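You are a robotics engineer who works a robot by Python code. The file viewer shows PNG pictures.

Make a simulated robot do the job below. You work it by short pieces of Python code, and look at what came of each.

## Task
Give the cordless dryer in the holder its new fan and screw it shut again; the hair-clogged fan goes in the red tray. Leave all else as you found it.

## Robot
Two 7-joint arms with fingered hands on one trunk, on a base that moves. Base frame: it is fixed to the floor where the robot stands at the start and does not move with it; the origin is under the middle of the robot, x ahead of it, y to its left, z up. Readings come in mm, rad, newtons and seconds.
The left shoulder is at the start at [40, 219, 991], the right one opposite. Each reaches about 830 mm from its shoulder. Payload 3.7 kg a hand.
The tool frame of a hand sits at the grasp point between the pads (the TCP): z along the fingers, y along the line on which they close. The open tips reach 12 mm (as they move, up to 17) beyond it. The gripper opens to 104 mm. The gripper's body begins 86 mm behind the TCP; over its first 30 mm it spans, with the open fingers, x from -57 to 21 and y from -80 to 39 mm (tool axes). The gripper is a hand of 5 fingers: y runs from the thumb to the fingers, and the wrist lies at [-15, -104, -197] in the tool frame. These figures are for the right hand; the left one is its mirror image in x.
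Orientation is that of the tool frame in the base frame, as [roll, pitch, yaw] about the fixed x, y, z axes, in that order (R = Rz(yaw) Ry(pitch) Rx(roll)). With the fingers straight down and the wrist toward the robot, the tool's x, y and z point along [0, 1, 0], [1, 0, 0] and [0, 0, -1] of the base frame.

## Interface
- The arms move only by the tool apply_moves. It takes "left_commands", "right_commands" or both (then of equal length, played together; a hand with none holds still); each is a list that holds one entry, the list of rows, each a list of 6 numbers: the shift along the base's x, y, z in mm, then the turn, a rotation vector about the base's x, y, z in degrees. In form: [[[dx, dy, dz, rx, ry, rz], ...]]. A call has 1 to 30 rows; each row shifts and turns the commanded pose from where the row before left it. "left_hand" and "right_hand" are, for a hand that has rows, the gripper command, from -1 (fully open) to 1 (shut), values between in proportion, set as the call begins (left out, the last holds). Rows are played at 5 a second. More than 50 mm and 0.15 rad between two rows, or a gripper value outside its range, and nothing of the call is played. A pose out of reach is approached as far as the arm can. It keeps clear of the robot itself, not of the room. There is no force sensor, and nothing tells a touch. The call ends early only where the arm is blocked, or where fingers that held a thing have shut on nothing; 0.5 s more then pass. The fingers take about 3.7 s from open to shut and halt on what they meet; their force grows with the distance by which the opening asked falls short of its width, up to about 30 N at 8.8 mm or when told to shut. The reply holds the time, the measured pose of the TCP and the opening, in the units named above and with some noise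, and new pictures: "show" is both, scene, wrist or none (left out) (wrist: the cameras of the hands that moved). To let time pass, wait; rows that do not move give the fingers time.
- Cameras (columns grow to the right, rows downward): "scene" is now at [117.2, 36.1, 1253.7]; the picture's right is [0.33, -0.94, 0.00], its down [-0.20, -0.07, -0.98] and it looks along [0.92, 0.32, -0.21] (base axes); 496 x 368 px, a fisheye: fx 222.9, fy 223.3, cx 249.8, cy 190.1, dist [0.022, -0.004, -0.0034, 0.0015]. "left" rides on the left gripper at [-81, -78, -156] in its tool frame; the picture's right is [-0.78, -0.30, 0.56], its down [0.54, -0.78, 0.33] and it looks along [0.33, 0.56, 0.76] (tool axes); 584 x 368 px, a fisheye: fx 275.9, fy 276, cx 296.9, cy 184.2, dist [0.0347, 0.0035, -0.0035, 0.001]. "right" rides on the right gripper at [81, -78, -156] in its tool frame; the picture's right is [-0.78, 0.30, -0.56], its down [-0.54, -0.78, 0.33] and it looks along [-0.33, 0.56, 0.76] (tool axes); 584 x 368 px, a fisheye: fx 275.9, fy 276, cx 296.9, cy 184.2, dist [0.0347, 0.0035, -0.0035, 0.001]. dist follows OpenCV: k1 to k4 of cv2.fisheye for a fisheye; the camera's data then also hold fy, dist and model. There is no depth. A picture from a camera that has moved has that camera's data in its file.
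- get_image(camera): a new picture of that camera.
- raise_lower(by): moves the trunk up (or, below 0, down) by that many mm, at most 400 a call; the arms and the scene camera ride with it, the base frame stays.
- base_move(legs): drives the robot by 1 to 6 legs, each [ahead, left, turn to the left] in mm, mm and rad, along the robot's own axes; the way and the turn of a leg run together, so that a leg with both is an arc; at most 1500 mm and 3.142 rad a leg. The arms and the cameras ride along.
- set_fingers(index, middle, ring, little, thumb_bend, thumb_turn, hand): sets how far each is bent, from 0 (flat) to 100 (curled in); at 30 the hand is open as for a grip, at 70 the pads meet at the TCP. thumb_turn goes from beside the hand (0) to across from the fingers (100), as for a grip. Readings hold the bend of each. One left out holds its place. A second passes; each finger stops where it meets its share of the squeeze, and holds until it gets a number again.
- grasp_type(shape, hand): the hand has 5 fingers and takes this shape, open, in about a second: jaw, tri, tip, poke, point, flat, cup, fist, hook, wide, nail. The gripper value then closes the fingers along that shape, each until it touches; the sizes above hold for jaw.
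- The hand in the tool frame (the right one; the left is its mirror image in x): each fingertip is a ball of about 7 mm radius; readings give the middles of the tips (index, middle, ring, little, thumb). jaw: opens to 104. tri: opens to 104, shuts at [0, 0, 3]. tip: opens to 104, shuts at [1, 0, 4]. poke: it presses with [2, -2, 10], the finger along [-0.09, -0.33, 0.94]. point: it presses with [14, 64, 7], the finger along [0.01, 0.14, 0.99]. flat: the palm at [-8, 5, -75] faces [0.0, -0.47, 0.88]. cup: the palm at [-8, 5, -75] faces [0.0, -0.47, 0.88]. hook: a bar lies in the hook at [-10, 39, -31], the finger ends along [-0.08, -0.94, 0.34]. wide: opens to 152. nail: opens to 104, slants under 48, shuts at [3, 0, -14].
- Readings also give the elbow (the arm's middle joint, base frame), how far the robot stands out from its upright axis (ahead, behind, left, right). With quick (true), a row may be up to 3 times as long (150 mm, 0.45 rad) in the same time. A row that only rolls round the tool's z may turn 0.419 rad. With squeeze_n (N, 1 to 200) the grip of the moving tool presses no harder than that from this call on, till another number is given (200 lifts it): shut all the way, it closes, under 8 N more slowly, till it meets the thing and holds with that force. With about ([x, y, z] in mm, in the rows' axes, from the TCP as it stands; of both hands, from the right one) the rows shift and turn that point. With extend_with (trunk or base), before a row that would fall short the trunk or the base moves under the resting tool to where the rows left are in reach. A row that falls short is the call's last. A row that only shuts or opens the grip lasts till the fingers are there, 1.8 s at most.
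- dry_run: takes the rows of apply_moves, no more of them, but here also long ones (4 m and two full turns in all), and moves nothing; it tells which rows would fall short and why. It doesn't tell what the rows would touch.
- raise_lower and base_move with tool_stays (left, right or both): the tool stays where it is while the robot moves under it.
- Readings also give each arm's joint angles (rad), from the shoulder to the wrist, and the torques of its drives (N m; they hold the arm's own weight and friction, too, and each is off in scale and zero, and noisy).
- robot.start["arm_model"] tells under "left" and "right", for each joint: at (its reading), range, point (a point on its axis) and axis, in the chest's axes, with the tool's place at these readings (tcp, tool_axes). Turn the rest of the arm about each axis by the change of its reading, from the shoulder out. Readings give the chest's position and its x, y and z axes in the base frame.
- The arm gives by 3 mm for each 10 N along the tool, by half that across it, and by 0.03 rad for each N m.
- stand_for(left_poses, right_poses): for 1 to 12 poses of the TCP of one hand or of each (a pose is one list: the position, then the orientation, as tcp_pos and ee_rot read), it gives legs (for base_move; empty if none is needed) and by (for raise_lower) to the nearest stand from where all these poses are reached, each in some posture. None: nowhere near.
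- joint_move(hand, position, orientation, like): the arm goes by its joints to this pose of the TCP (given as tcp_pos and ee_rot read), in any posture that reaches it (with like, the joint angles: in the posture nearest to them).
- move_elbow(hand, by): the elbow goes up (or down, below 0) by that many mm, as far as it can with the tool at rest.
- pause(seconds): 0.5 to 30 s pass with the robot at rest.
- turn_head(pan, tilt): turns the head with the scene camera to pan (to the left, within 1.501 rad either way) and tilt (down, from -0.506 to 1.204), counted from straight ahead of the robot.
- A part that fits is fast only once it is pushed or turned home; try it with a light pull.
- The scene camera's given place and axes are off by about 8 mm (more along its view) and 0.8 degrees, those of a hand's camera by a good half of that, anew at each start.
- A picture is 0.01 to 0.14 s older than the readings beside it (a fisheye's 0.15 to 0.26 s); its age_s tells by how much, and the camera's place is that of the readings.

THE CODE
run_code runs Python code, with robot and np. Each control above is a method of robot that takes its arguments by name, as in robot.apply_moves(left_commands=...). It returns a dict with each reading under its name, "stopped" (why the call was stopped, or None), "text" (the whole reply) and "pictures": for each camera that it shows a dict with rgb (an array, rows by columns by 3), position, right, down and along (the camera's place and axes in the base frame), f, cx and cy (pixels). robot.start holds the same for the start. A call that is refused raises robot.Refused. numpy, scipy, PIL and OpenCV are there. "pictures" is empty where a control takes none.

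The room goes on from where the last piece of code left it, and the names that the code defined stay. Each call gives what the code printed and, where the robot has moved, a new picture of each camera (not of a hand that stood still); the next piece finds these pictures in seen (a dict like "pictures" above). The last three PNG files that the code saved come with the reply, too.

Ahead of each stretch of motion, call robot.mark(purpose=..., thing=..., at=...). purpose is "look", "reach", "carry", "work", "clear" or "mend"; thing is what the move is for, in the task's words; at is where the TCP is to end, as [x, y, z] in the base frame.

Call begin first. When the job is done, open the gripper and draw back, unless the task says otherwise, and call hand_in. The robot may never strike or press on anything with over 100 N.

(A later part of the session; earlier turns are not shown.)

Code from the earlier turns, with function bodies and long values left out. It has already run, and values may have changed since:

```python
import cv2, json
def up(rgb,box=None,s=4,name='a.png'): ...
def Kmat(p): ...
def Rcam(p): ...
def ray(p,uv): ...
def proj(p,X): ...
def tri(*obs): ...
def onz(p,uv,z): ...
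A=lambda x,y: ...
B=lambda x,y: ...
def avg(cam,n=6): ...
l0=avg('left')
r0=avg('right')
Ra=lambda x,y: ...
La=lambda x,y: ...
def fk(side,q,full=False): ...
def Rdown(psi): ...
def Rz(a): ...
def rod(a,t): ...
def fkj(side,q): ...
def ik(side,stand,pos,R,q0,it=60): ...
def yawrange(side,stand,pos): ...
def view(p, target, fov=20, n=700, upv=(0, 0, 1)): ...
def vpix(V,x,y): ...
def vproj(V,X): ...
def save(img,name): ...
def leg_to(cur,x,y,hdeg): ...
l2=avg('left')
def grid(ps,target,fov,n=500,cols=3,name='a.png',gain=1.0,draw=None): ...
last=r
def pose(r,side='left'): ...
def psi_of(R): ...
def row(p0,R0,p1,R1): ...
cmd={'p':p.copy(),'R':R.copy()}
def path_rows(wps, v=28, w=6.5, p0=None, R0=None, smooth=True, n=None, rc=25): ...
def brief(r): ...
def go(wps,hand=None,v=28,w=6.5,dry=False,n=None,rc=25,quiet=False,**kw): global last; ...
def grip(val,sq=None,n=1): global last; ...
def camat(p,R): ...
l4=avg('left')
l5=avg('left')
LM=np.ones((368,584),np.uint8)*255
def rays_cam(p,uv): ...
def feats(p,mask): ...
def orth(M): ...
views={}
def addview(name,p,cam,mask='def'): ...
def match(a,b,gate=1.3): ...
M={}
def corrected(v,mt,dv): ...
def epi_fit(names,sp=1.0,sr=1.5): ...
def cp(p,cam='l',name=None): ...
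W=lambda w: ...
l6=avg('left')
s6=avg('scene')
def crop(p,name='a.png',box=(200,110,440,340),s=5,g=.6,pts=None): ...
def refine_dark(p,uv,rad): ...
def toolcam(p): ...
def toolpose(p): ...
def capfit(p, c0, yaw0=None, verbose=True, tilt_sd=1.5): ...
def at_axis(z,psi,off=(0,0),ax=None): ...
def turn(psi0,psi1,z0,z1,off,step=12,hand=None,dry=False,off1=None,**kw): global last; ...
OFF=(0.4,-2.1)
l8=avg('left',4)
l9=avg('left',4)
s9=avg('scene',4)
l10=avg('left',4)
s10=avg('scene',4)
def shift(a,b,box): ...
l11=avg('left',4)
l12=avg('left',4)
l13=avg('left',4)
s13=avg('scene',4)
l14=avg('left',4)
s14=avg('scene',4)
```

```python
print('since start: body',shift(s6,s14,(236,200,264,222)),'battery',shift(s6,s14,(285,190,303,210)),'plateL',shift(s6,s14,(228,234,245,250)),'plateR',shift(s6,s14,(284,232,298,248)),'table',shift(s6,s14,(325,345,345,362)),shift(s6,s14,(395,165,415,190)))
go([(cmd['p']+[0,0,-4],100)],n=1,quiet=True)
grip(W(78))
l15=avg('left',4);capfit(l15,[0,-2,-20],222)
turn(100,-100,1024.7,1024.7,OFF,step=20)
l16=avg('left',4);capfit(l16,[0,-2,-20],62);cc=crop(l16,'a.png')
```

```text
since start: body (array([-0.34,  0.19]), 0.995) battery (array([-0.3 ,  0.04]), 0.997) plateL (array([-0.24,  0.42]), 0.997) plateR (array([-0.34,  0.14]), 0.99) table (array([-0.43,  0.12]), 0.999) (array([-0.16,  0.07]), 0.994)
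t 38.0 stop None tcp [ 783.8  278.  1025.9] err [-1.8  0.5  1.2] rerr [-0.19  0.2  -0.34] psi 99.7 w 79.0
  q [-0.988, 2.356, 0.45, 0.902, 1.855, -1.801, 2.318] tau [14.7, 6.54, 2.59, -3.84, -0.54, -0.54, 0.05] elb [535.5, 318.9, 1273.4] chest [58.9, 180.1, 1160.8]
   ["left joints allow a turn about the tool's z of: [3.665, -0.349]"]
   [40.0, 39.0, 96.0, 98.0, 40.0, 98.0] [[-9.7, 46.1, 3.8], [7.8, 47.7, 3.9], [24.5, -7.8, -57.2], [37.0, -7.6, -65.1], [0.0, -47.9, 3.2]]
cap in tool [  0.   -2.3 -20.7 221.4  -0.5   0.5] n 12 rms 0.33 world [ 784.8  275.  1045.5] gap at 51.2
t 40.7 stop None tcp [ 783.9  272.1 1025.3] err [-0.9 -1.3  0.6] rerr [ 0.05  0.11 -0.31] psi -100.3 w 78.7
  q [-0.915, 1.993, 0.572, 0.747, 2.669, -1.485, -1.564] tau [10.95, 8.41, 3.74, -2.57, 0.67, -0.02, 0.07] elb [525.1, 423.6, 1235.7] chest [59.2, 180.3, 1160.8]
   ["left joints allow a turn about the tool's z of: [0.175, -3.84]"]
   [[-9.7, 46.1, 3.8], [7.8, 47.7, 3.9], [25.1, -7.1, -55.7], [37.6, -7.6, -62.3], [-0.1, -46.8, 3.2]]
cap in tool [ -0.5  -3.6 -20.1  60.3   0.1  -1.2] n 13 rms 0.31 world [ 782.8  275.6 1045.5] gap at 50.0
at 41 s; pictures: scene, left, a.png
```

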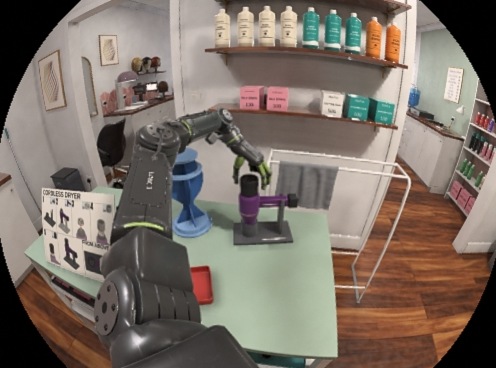

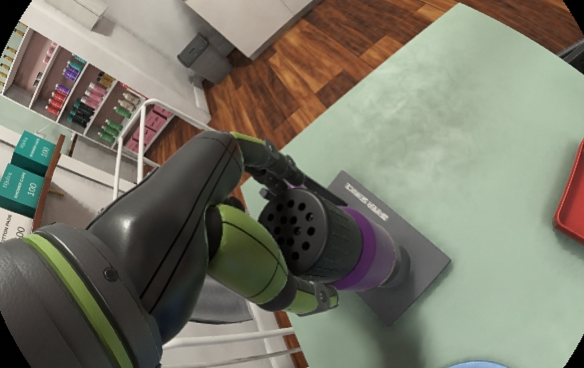

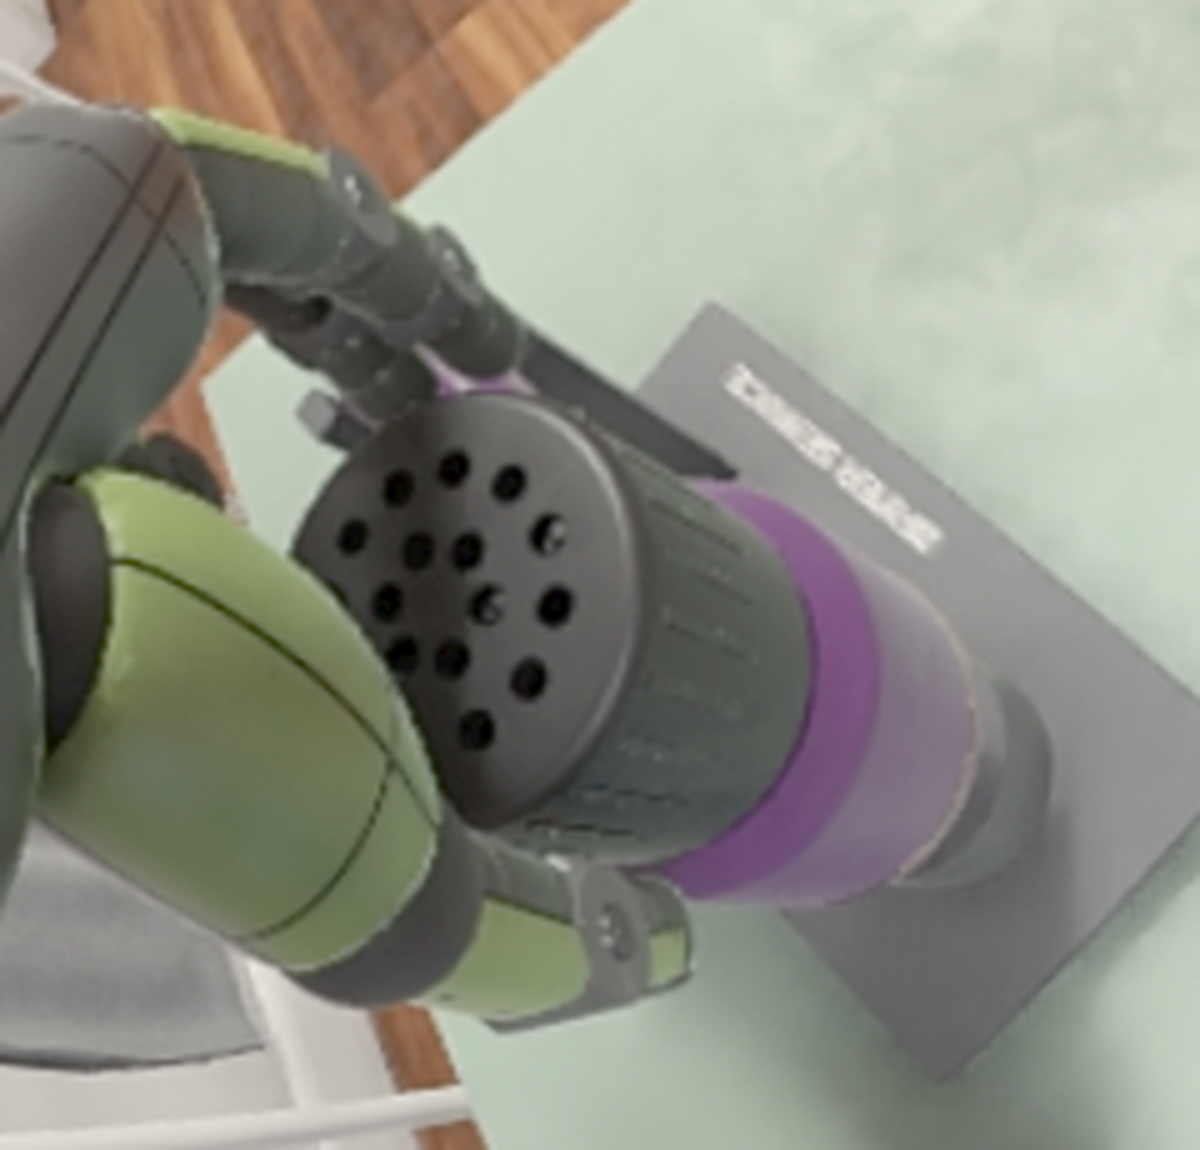

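```python
grip(1)
turn(-100,100,1024.7,1026.9,OFF,step=10)
l17=avg('left',4);r17=last;s17=avg('scene',4);capfit(l17,[0,-2,-20],62)
go([(cmd['p']+[0,0,4.5],100)],n=2)
l18=avg('left',4);r18=last;s18=avg('scene',4);cc=crop(l18,'a.png');capfit(l18,[0,-2,-20],62)
print('scene body',shift(s17,s18,(236,200,264,222)),'battery',shift(s17,s18,(285,190,303,210)),'plate',shift(s17,s18,(230,232,296,248)))
print('left ring',shift(l17,l18,(376,222,398,262)),'plate',shift(l17,l18,(395,198,420,220)),'cap',shift(l17,l18,(280,195,315,245)))
px=grid([s17,s18],[785,230,920],35,n=700,name='b.png',gain=1.3)
```

```text
t 43.0 stop None tcp [ 782.9  272.2 1025.2] err [-1.9 -1.2  0.5] rerr [ 0.35  0.11 -0.08] psi -100.1 w 46.4
  q [-0.913, 1.993, 0.571, 0.747, 2.667, -1.484, -1.56] tau [11.07, 9.49, 4.13, -2.98, 0.88, -0.05, 0.07] elb [525.1, 423.6, 1235.7] chest [58.1, 181.3, 1163.9]
   ["left joints allow a turn about the tool's z of: [0.175, -3.84]"]
   [53.0, 53.0, 98.0, 99.0, 54.0, 100.0] [[-8.3, 30.3, 4.1], [10.0, 29.5, 2.7], [24.5, -7.1, -60.3], [35.7, -8.1, -66.4], [-0.6, -36.8, 2.8]]
t 47.6 stop None tcp [ 784.4  276.7 1026.9] err [-1.2 -0.8  0. ] rerr [-0.06  0.16 -0.05] psi 99.9 w 43.3
  q [-0.963, 2.389, 0.368, 0.904, 1.922, -1.777, 2.311] tau [14.42, 7.47, 2.95, -4.9, -0.38, -0.41, 0.07] elb [533.1, 312.9, 1282.1] chest [59.3, 180.3, 1160.8]
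   ["left joints allow a turn about the tool's z of: [3.665, -0.349]"]
   [[-10.1, 29.9, 3.7], [9.3, 30.3, 3.9], [25.8, -4.2, -66.6], [36.8, -5.9, -71.6], [-0.9, -36.5, 3.9]]
cap in tool [ -1.1  -3.5 -21.6  62.5  -0.5  -0.2] n 14 rms 0.23 world [ 786.4  272.7 1048.4] gap at -107.5
t 48.5 stop None tcp [ 783.7  277.5 1029.9] err [-1.9 -0.  -1.5] rerr [ 0.16  0.26 -0.11] psi 99.9 w 43.3
  q [-0.956, 2.389, 0.367, 0.901, 1.918, -1.782, 2.302] tau [16.98, 6.73, 2.41, -5.96, -1.21, -0.83, 0.09] elb [532.7, 311.4, 1282.9] chest [59.8, 179.0, 1160.8]
   ["left joints allow a turn about the tool's z of: [3.665, -0.349]"]
cap in tool [ -1.5  -4.1 -21.9  62.7  -0.9   0.3] n 14 rms 0.33 world [ 787.9  273.6 1053.3] gap at -107.5
scene body (array([-0.23, -0.48]), 0.998) battery (array([ 0.  , -0.13]), 0.998) plate (array([-0.19,  0.01]), 0.999)
left ring (array([0.38, 0.24]), 0.966) plate (array([1.67, 1.  ]), 0.98) cap (array([0.38, 0.29]), 0.96)
at 48 s; pictures: scene, left, a.png, b.png
```

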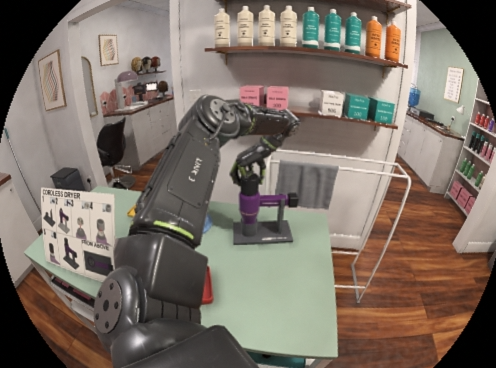

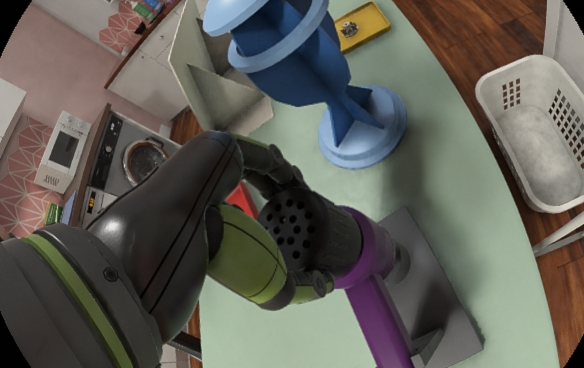

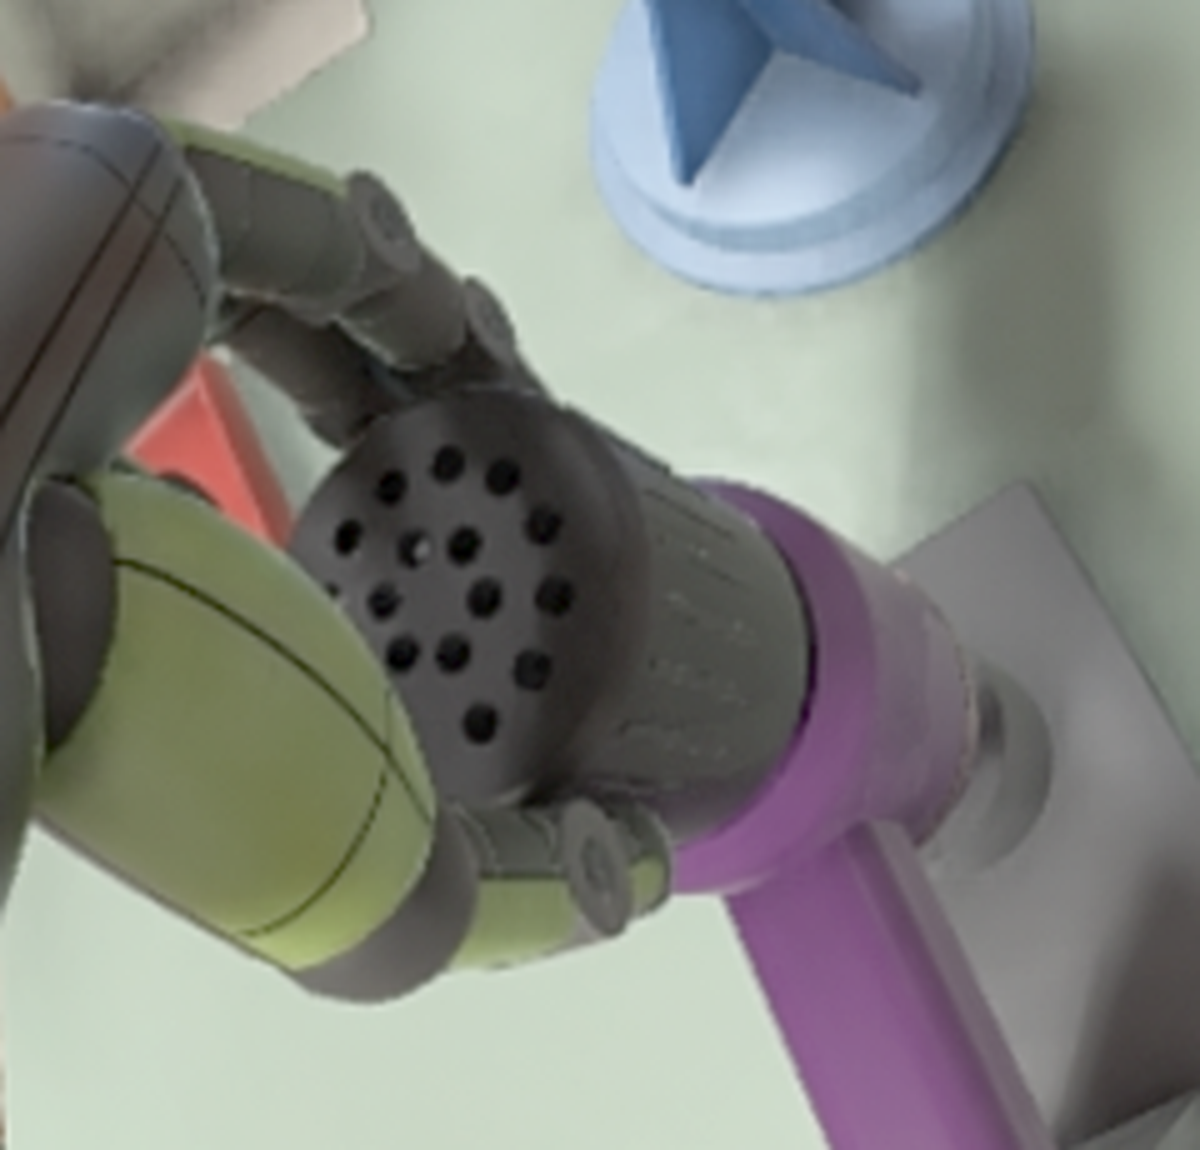

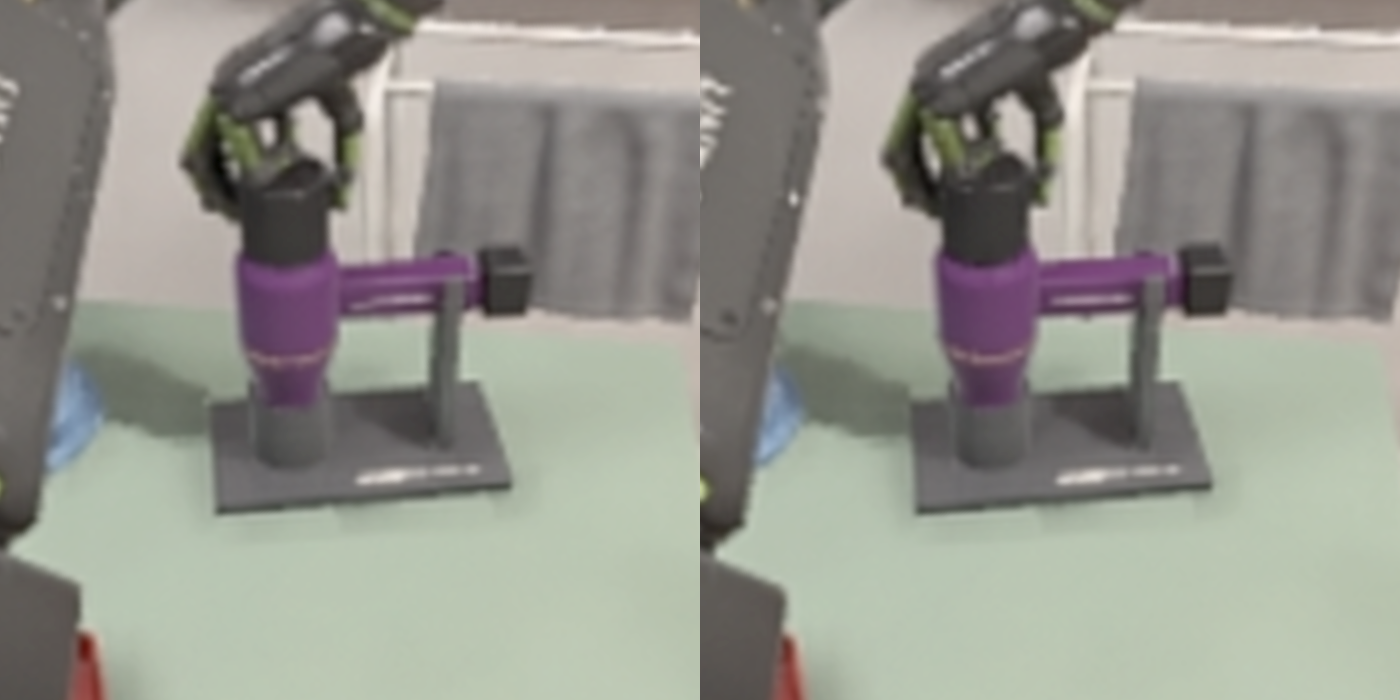

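```python
go([(cmd['p']+[0,0,-4.4],100)],n=1,quiet=True)
grip(W(78))
l19=avg('left',4);capfit(l19,[0,-2,-20],62)
turn(100,-100,1027,1027,OFF,step=20)
l20=avg('left',4);capfit(l20,[0,-2,-20],262);cc=crop(l20,'a.png')
for q in (l6,l12,l16,l20):
    x=capfit(q,[0,-2,-20],None,verbose=False);u=proj(toolcam(q),x[:3])
    print(u.round(2),shift(l6,q,(366,222,400,285)),shift(l6,q,(335,165,392,222)))
```

```text
t 50.3 stop None tcp [ 783.3  278.  1029.3] err [-2.3  0.5  2.3] rerr [-0.05  0.11 -0.23] psi 99.8 w 78.9
  q [-0.956, 2.386, 0.367, 0.909, 1.918, -1.777, 2.309] tau [14.07, 6.25, 2.13, -4.07, -0.55, -0.47, 0.01] elb [535.1, 311.7, 1280.5] chest [58.5, 180.6, 1161.1]
   ["left joints allow a turn about the tool's z of: [3.665, -0.349]"]
   [39.0, 40.0, 96.0, 98.0, 40.0, 99.0] [[-9.4, 46.5, 3.8], [8.9, 46.1, 4.1], [25.1, -6.3, -58.6], [37.2, -7.7, -63.8], [-0.4, -47.0, 3.2]]
cap in tool [ -1.5  -3.5 -20.5  63.1  -0.3  -0.2] n 14 rms 0.42 world [ 785.2  273.3 1048.4] gap at -107.0
t 53.0 stop None tcp [ 784.8  271.7 1028.3] err [-0.  -1.7  1.3] rerr [-0.26  0.05 -0.2 ] psi -100.2 w 78.8
  q [-0.904, 1.995, 0.571, 0.745, 2.67, -1.489, -1.56] tau [10.98, 8.53, 3.87, -2.82, 0.71, 0.08, 0.06] elb [523.8, 424.5, 1234.5] chest [59.0, 179.3, 1160.4]
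   ["left joints allow a turn about the tool's z of: [0.175, -3.84]"]
   [[-9.4, 46.5, 3.8], [8.9, 46.1, 4.1], [25.5, -7.4, -56.2], [35.9, -7.8, -62.2], [-0.4, -47.0, 3.2]]
cap in tool [  0.5  -3.9 -20.1 262.3   0.4  -0.5] n 12 rms 0.21 world [ 783.8  274.  1046.3] gap at -107.8
[283.33 226.21] (array([-0.02,  0.  ]), 1.0) (array([0.03, 0.02]), 1.0)
[285.5  228.74] (array([2.25, 2.66]), 0.992) (array([2.74, 2.47]), 0.996)
[286.5  230.37] (array([3.1 , 3.64]), 0.984) (array([3.59, 2.9 ]), 0.99)
[285.42 231.5 ] (array([2.86, 4.53]), 0.985) (array([3.14, 4.25]), 0.992)
at 53 s; pictures: scene, left, a.png
```

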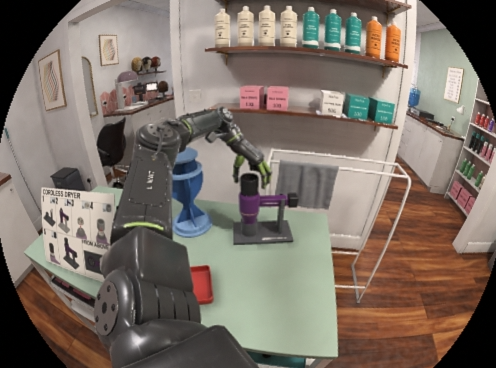

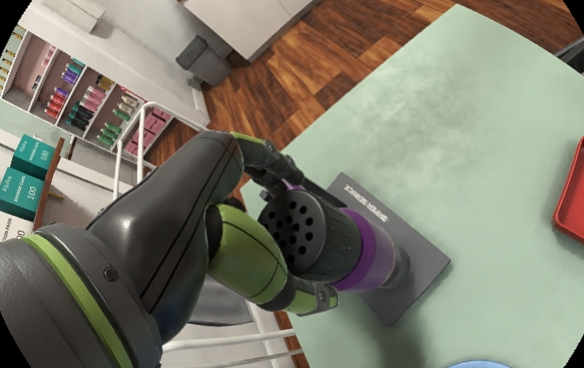

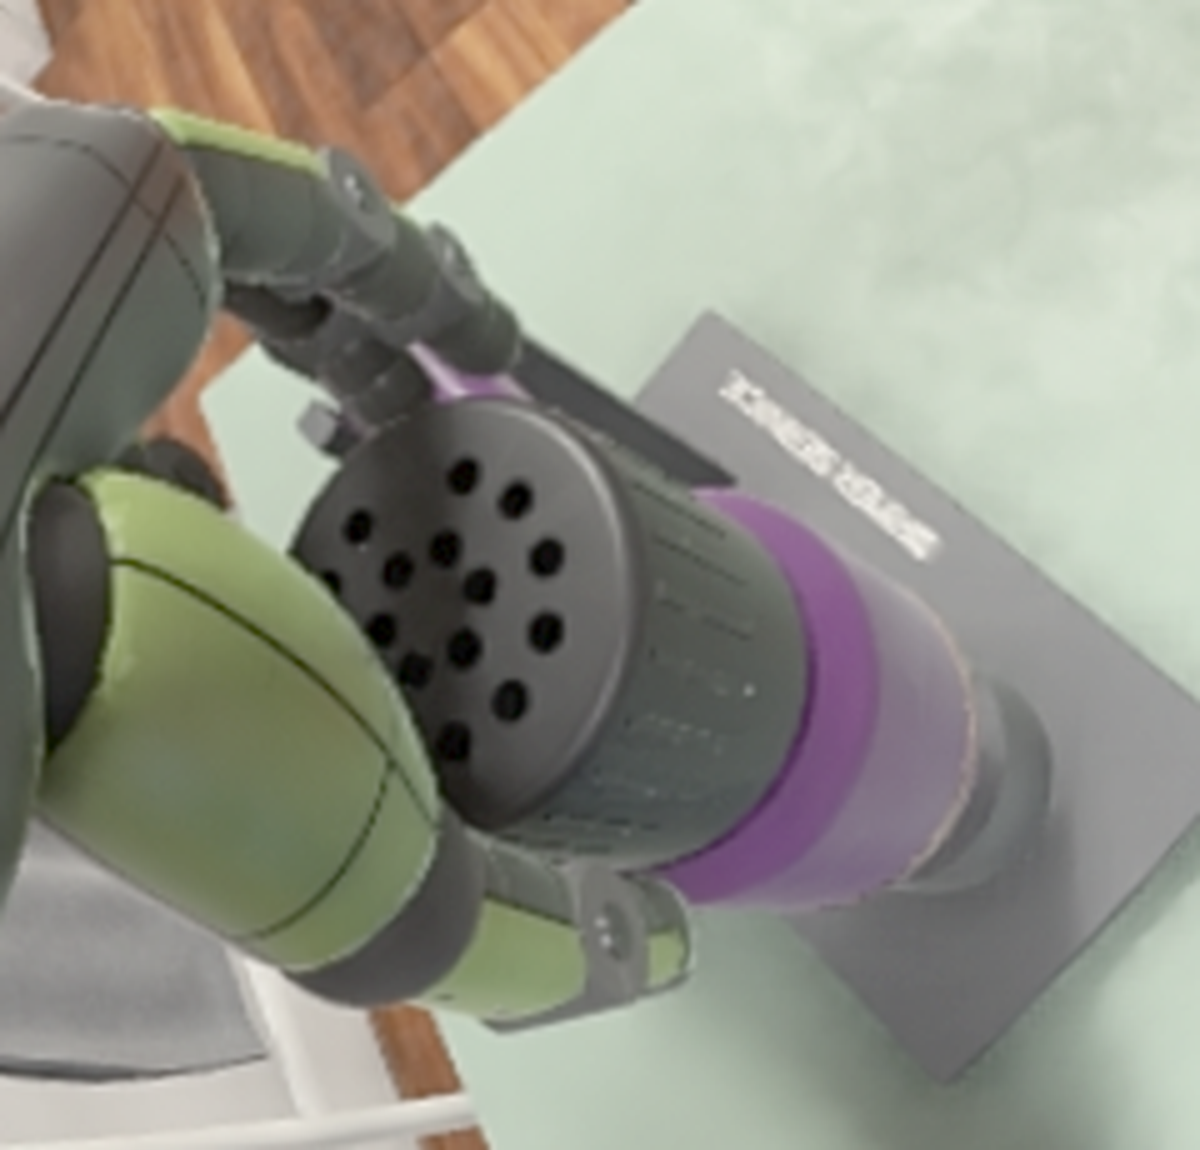

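```python
grip(1)
turn(-100,100,1027,1029.2,OFF,step=10)
l21=avg('left',4);r21=last;s21=avg('scene',4);capfit(l21,[0,-2,-20],262)
go([(cmd['p']+[0,0,5],100)],n=2)
l22=avg('left',4);r22=last;s22=avg('scene',4);cc=crop(l22,'a.png');capfit(l22,[0,-2,-20],262)
print('scene body',shift(s21,s22,(236,200,264,222)),'battery',shift(s21,s22,(285,190,303,210)),'plate',shift(s21,s22,(230,232,296,248)))
print('left ring',shift(l21,l22,(376,222,398,262)),'plate',shift(l21,l22,(395,198,420,220)),'cap',shift(l21,l22,(280,195,315,245)))
px=grid([s21,s22],[785,230,920],35,n=700,name='b.png',gain=1.3)
```

```text
t 55.4 stop None tcp [ 783.9  273.2 1026.1] err [-0.9 -0.2 -0.9] rerr [-0.07  0.13 -0.03] psi -100.0 w 44.7
  q [-0.904, 1.995, 0.569, 0.747, 2.669, -1.487, -1.555] tau [11.04, 9.48, 3.94, -2.56, 0.73, 0.1, 0.03] elb [526.8, 423.8, 1236.1] chest [58.5, 179.8, 1160.5]
   ["left joints allow a turn about the tool's z of: [0.175, -3.84]"]
   [53.0, 53.0, 98.0, 99.0, 52.0, 100.0] [[-9.8, 27.1, 3.8], [9.5, 29.5, 4.3], [25.5, -7.3, -59.8], [36.3, -7.3, -65.6], [-0.3, -37.2, 2.6]]
t 60.0 stop None tcp [ 784.8  277.  1029. ] err [-0.8 -0.5 -0.2] rerr [0.07 0.13 0.12] psi 100.1 w 42.4
  q [-0.946, 2.436, 0.257, 0.89, 2.016, -1.74, 2.285] tau [14.37, 7.2, 2.34, -4.89, -0.14, -0.43, -0.06] elb [529.1, 299.1, 1289.9] chest [58.8, 179.6, 1160.6]
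   ["left joints allow a turn about the tool's z of: [3.665, -0.349]"]
   [[-8.0, 28.4, 4.0], [9.8, 29.0, 4.9], [25.2, -4.2, -66.1], [37.3, -6.1, -70.7], [1.5, -37.0, 3.4]]
cap in tool [  1.6  -4.1 -21.1 262.6  -0.5  -1.1] n 11 rms 0.27 world [ 783.   273.7 1051. ] gap at 92.8
t 60.9 stop None tcp [ 785.8  277.5 1034.7] err [ 0.2 -0.   0.5] rerr [-0.01  0.23  0.06] psi 100.1 w 42.4
  q [-0.939, 2.436, 0.257, 0.885, 2.014, -1.747, 2.274] tau [13.99, 6.72, 2.13, -5.08, -0.49, -0.57, -0.03] elb [529.3, 300.1, 1291.2] chest [58.5, 178.8, 1160.6]
   ["left joints allow a turn about the tool's z of: [3.665, -0.349]"]
cap in tool [  2.1  -3.8 -20.6 261.8  -0.8  -0.4] n 11 rms 0.2 world [ 782.9  273.  1054.7] gap at 91.7
scene body (array([-0.08, -0.14]), 0.998) battery (array([-0.07, -0.01]), 0.997) plate (array([-0.13,  0.01]), 0.999)
left ring (array([1.93, 0.42]), 0.979) plate (array([1.17, 0.81]), 0.988) cap (array([-0.15,  0.48]), 0.98)
at 61 s; pictures: scene, left, a.png, b.png
```

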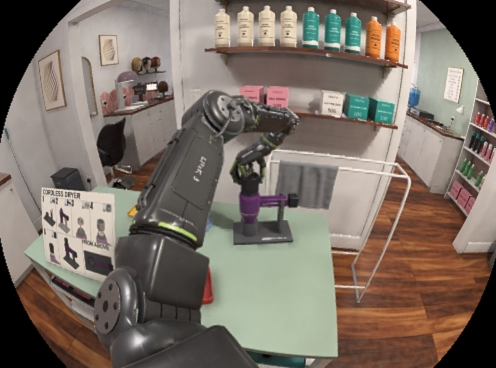

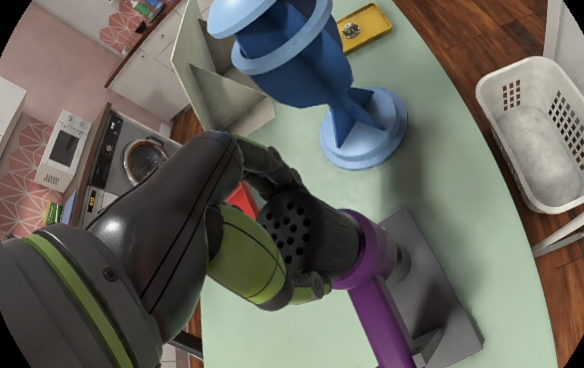

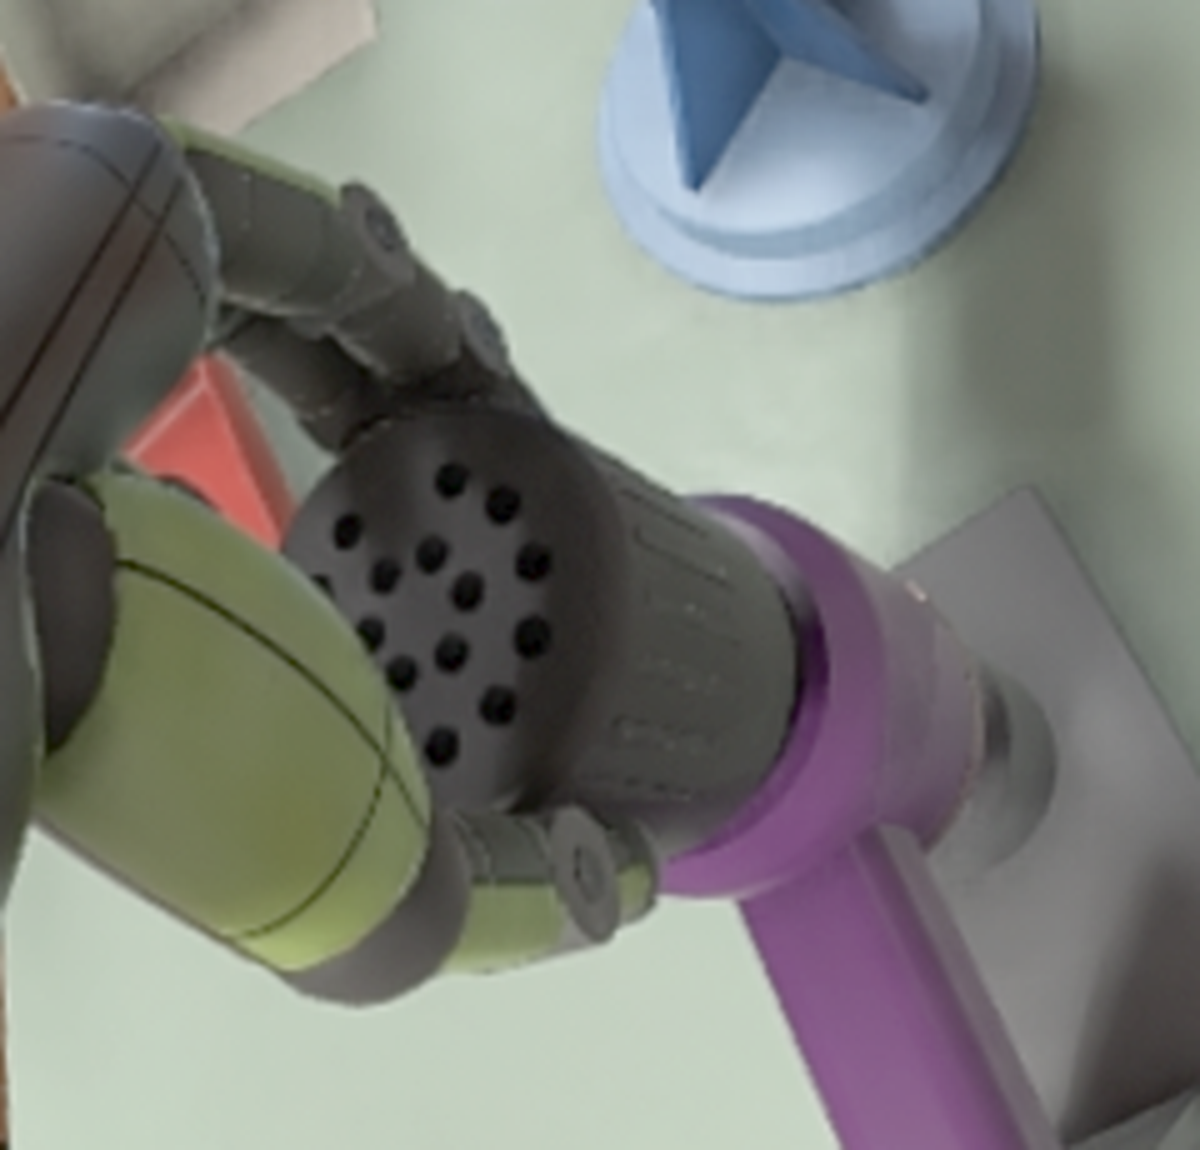

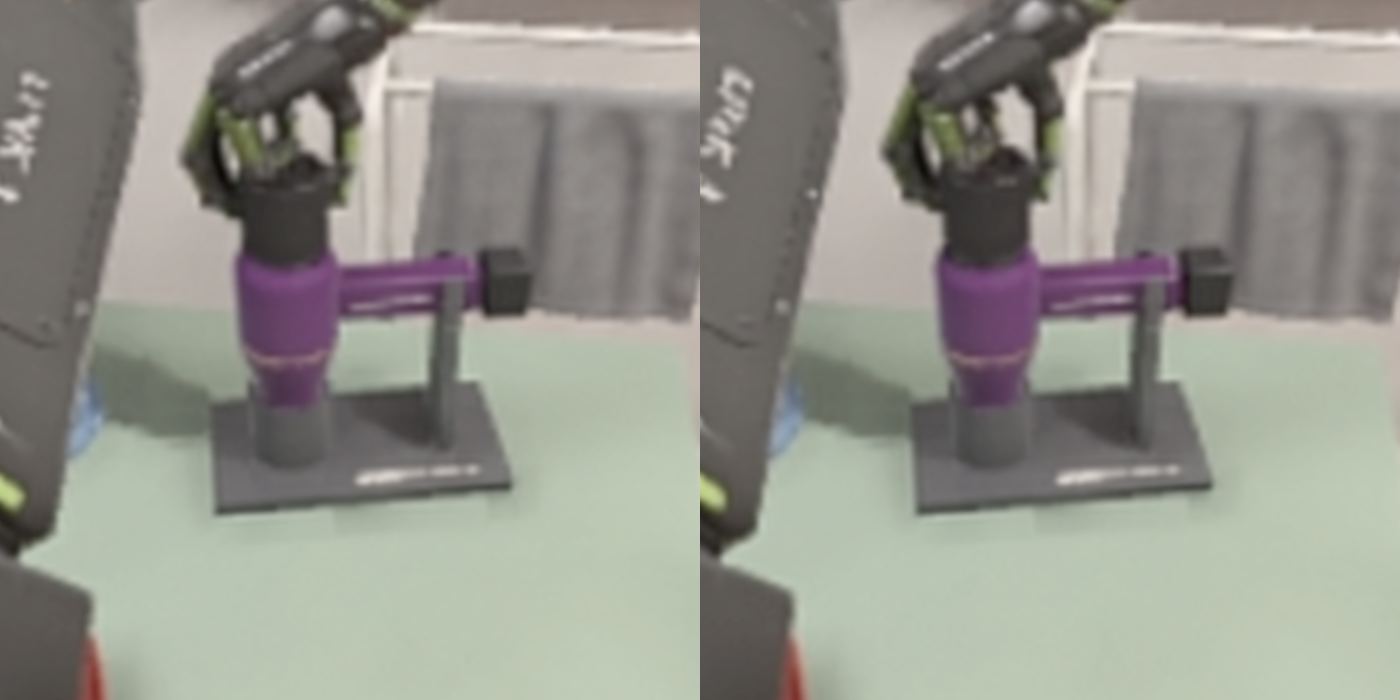

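```python
LM2=LM.copy();cv2.fillPoly(LM2,[np.int32([[250,170],[330,150],[410,200],[420,368],[250,368]])],0)
def addmatch(name,p,cam='l',mask='def'):
    addview(name,p,cam,mask)
    for a in views:
        if a!=name and np.linalg.norm(views[a]['o']-views[name]['o'])>25: M[a,name]=match(a,name)
    print(name,{a:len(M[a,name][0]) for a in views if (a,name) in M})
addmatch('l22',l22,'l',LM2);addmatch('l8',l8,'l',LM2)
E=epi_fit(list(views))
cc0=cc
print('plate FR top',tri((cp(l4),cc(929,376)),(cp(l5),cc(775,388)),(cp(l6),cc(693,290)),(cp(l8),cc(929,199)),(cp(l0),B(990,255))))
print('plate FL top',tri((cp(l4),cc(1098,874)),(cp(l8),(442,290.5)),(cp(l0),B(740,492))))
print('plate BL top',tri((cp(l4),cc(815,966)),(cp(l5),cc(990,1062)),(cp(l6),cc(936,1071)),(cp(l8),cc(797,1037)),(cp(l22),cc(1028,485))))
print('table far right',tri((cp(l4),cc(535,205)),(cp(l5),cc(291,452)),(cp(l0),B(1007,22))))
print('table near right',tri((cp(l4),(549.5,90)),(cp(l5),(458,28)),(cp(l0),La(1139,353)),(cp(r0),Ra(768,672))))
def circ(c,r,n=72,R=np.eye(3)):
    a=np.linspace(0,2*np.pi,n,endpoint=False);return np.array(c,float)+np.c_[r*np.cos(a),r*np.sin(a),0*a]@R.T
x=capfit(l6,[0,-2,-20],22);q=toolcam(l6)
crop(l6,'a.png',pts=[proj(q,circ(x[:3]+[0,0,2],28.5)),proj(q,circ(x[:3]+[0,0,54],28.5))])
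x=capfit(l22,[0,-2,-20],262);q=toolcam(l22)
crop(l22,'b.png',pts=[proj(q,circ(x[:3]+[0,0,2],28.5)),proj(q,circ(x[:3]+[0,0,54],28.5))])
px=grid([cp(l0),cp(l2)],[785,274.5,1015],12,n=700,name='c.png',gain=1.6,draw=[circ([785,274.5,1039],28.5),circ([785,274.5,987],28.5)])
```

```text
l22 {'l0': 1, 'l2': 0, 'l3': 1, 'l4': 4, 'l5': 2, 'r0': 1, 'r2': 1, 'r3': 0, 'l6': 1}
l8 {'l0': 9, 'l2': 29, 'l3': 174, 'l4': 320, 'l5': 269, 'r0': 55, 'r2': 54, 'r3': 74, 'l6': 283, 'l22': 3}
med 0.1279323574677554 inl 0.8762919896640827
l [-2.06  1.8  -2.48  2.39 -1.51 -1.72] [1.36 0.89 1.72 1.34 1.16 1.87]
r [ -0.1    1.73   2.42 -11.76   3.94   2.89] [1.45 1.14 1.76 1.7  1.22 1.97]
plate FR top (array([758.5, 107.6, 809.6]), [0.7, 0.5, 0.5, 1.3, 1.6])
plate FL top (array([713.6, 319.9, 811.5]), [0.8, 2.7, 3.3])
plate BL top (array([830.5, 345.8, 807.3]), [0.5, 1.2, 1.5, 0.8, 2.0])
table far right (array([956. , -41.9, 802.2]), [3.5, 0.8, 2.7])
table near right (array([342.1, -14.1, 799.6]), [1.6, 1.3, 1.1, 1.2])
cap in tool [  0.6  -0.4 -20.9  21.4   0.   -0.5] n 12 rms 0.19 world [ 784.6  274.6 1040.9] gap at 11.5
cap in tool [  2.4  -3.9 -20.5 261.6  -0.8  -0.4] n 11 rms 0.2 world [ 782.7  272.9 1054.6] gap at 91.5
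at 61 s; pictures: a.png, b.png, c.png
```

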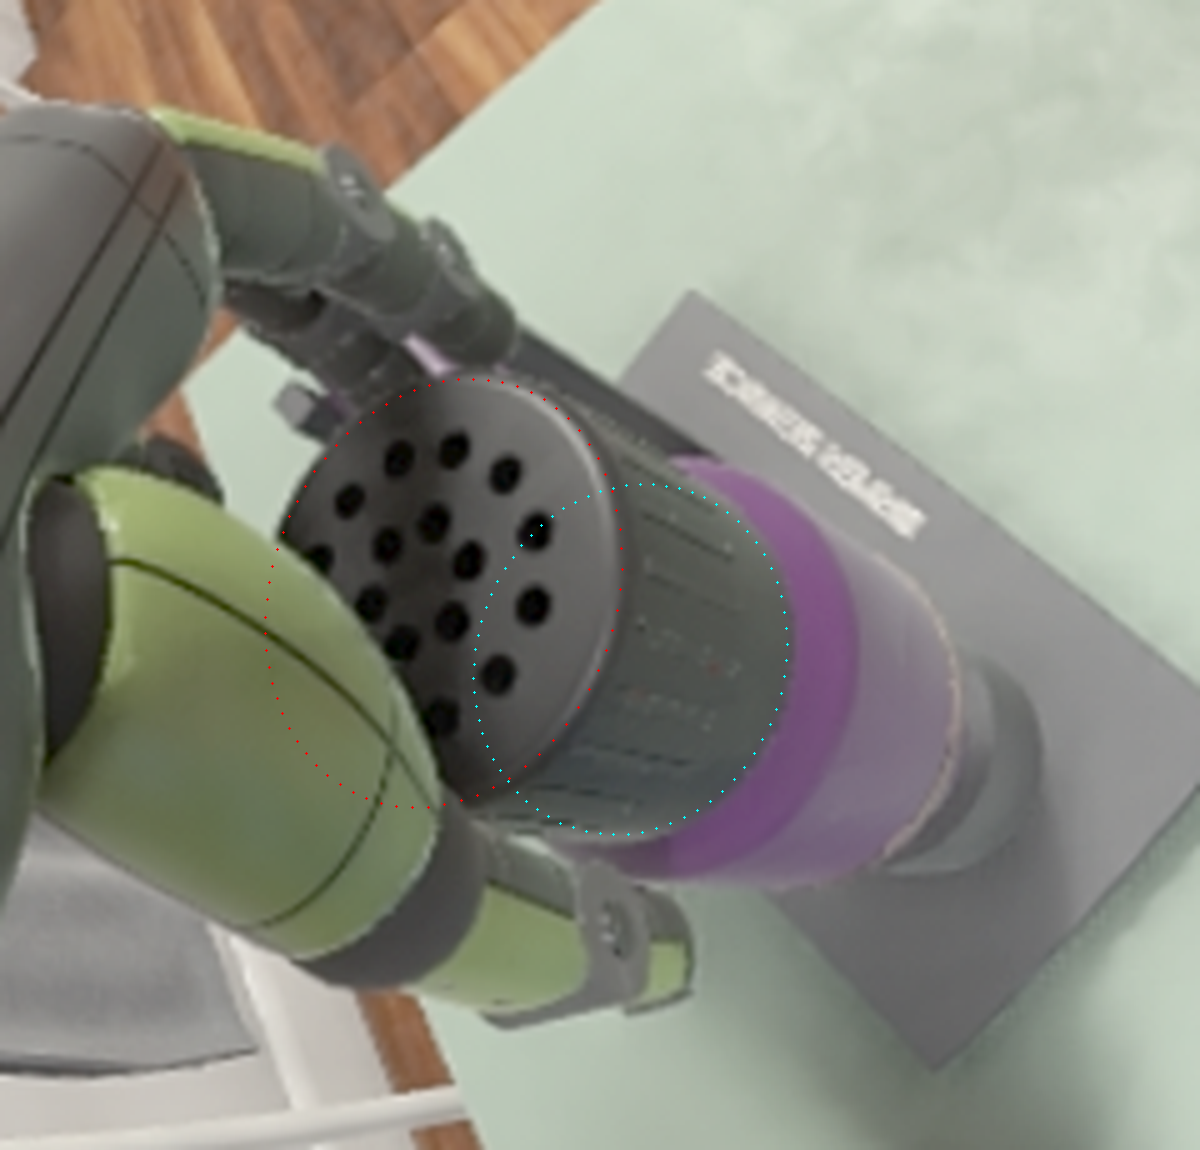

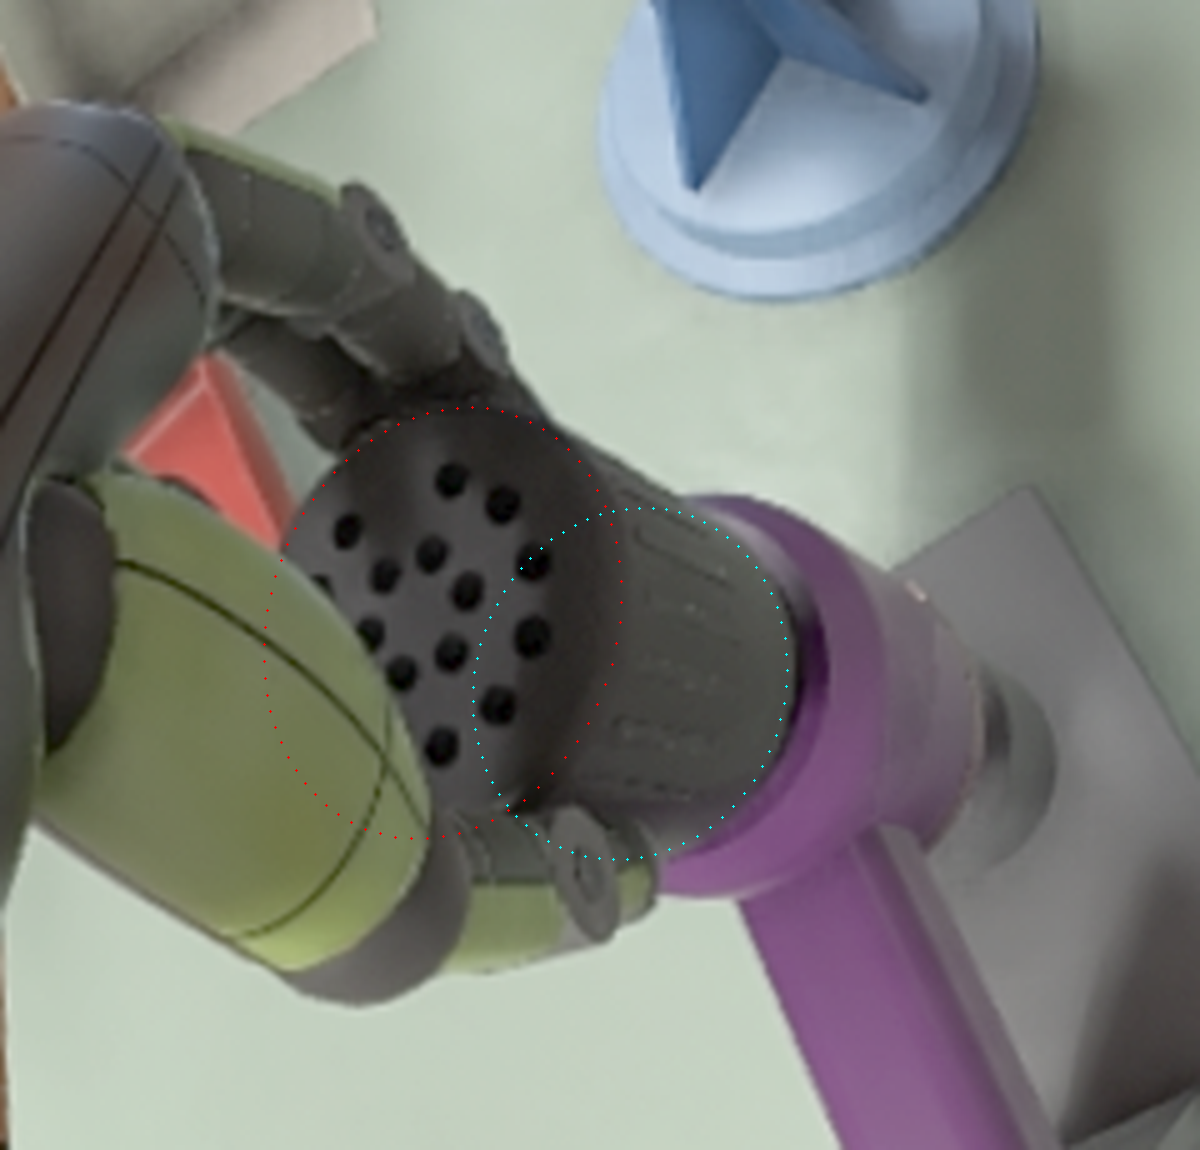

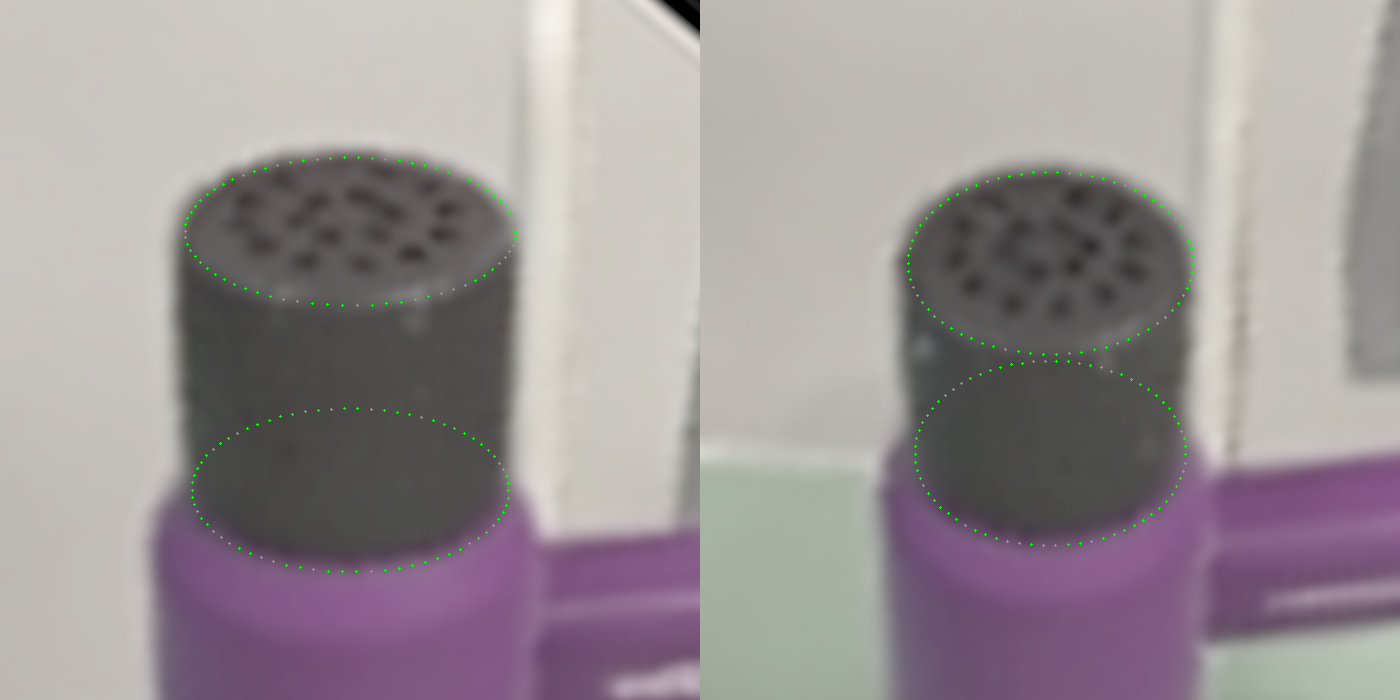

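```python
robot.mark(purpose="carry",thing="the dryer's cap",at=[590,100,832])
p0=cmd['p'].copy()
wps=[(np.r_[p0[:2],1100],100),([735,235,1100],80)]
go(wps,v=14,rc=10,dry=True)
go(wps,v=14,rc=10)
l23=avg('left');s23=avg('scene',4);capfit(l23,[0,-2,-20],262)
cc=crop(l23,'a.png',box=(240,90,480,320))
px=grid([s23],[785,260,1000],25,n=700,name='b.png',gain=1.3)
```

```text
11 every row is in reach
left fingertips at the last pose, as now bent (base frame): [[747.0, 261.0, 1096.0], [729.0, 265.0, 1096.0], [709.0, 235.0, 1166.0], [696.0, 235.0, 1171.0], [726.0, 198.0, 1097.0]]
t 63.4 stop None tcp [ 733.9  234.1 1101. ] err [-1.1 -0.9  1. ] rerr [-0.12  0.2  -0.06] psi 79.9 w 42.4
  q [-0.623, 2.442, 0.293, 1.292, 1.876, -1.747, 2.225] tau [12.23, 7.79, 3.39, -4.98, -0.58, -0.45, -0.06] elb [493.1, 336.5, 1352.2] chest [57.1, 179.7, 1161.0]
   ["left joints allow a turn about the tool's z of: [3.84, -0.698]"]
cap in tool [  3.   -3.5 -20.  261.4  -0.4  -4. ] n 8 rms 0.48 world [ 731.3  231.  1120.6] gap at 71.2
at 63 s; pictures: scene, left, a.png, b.png
```

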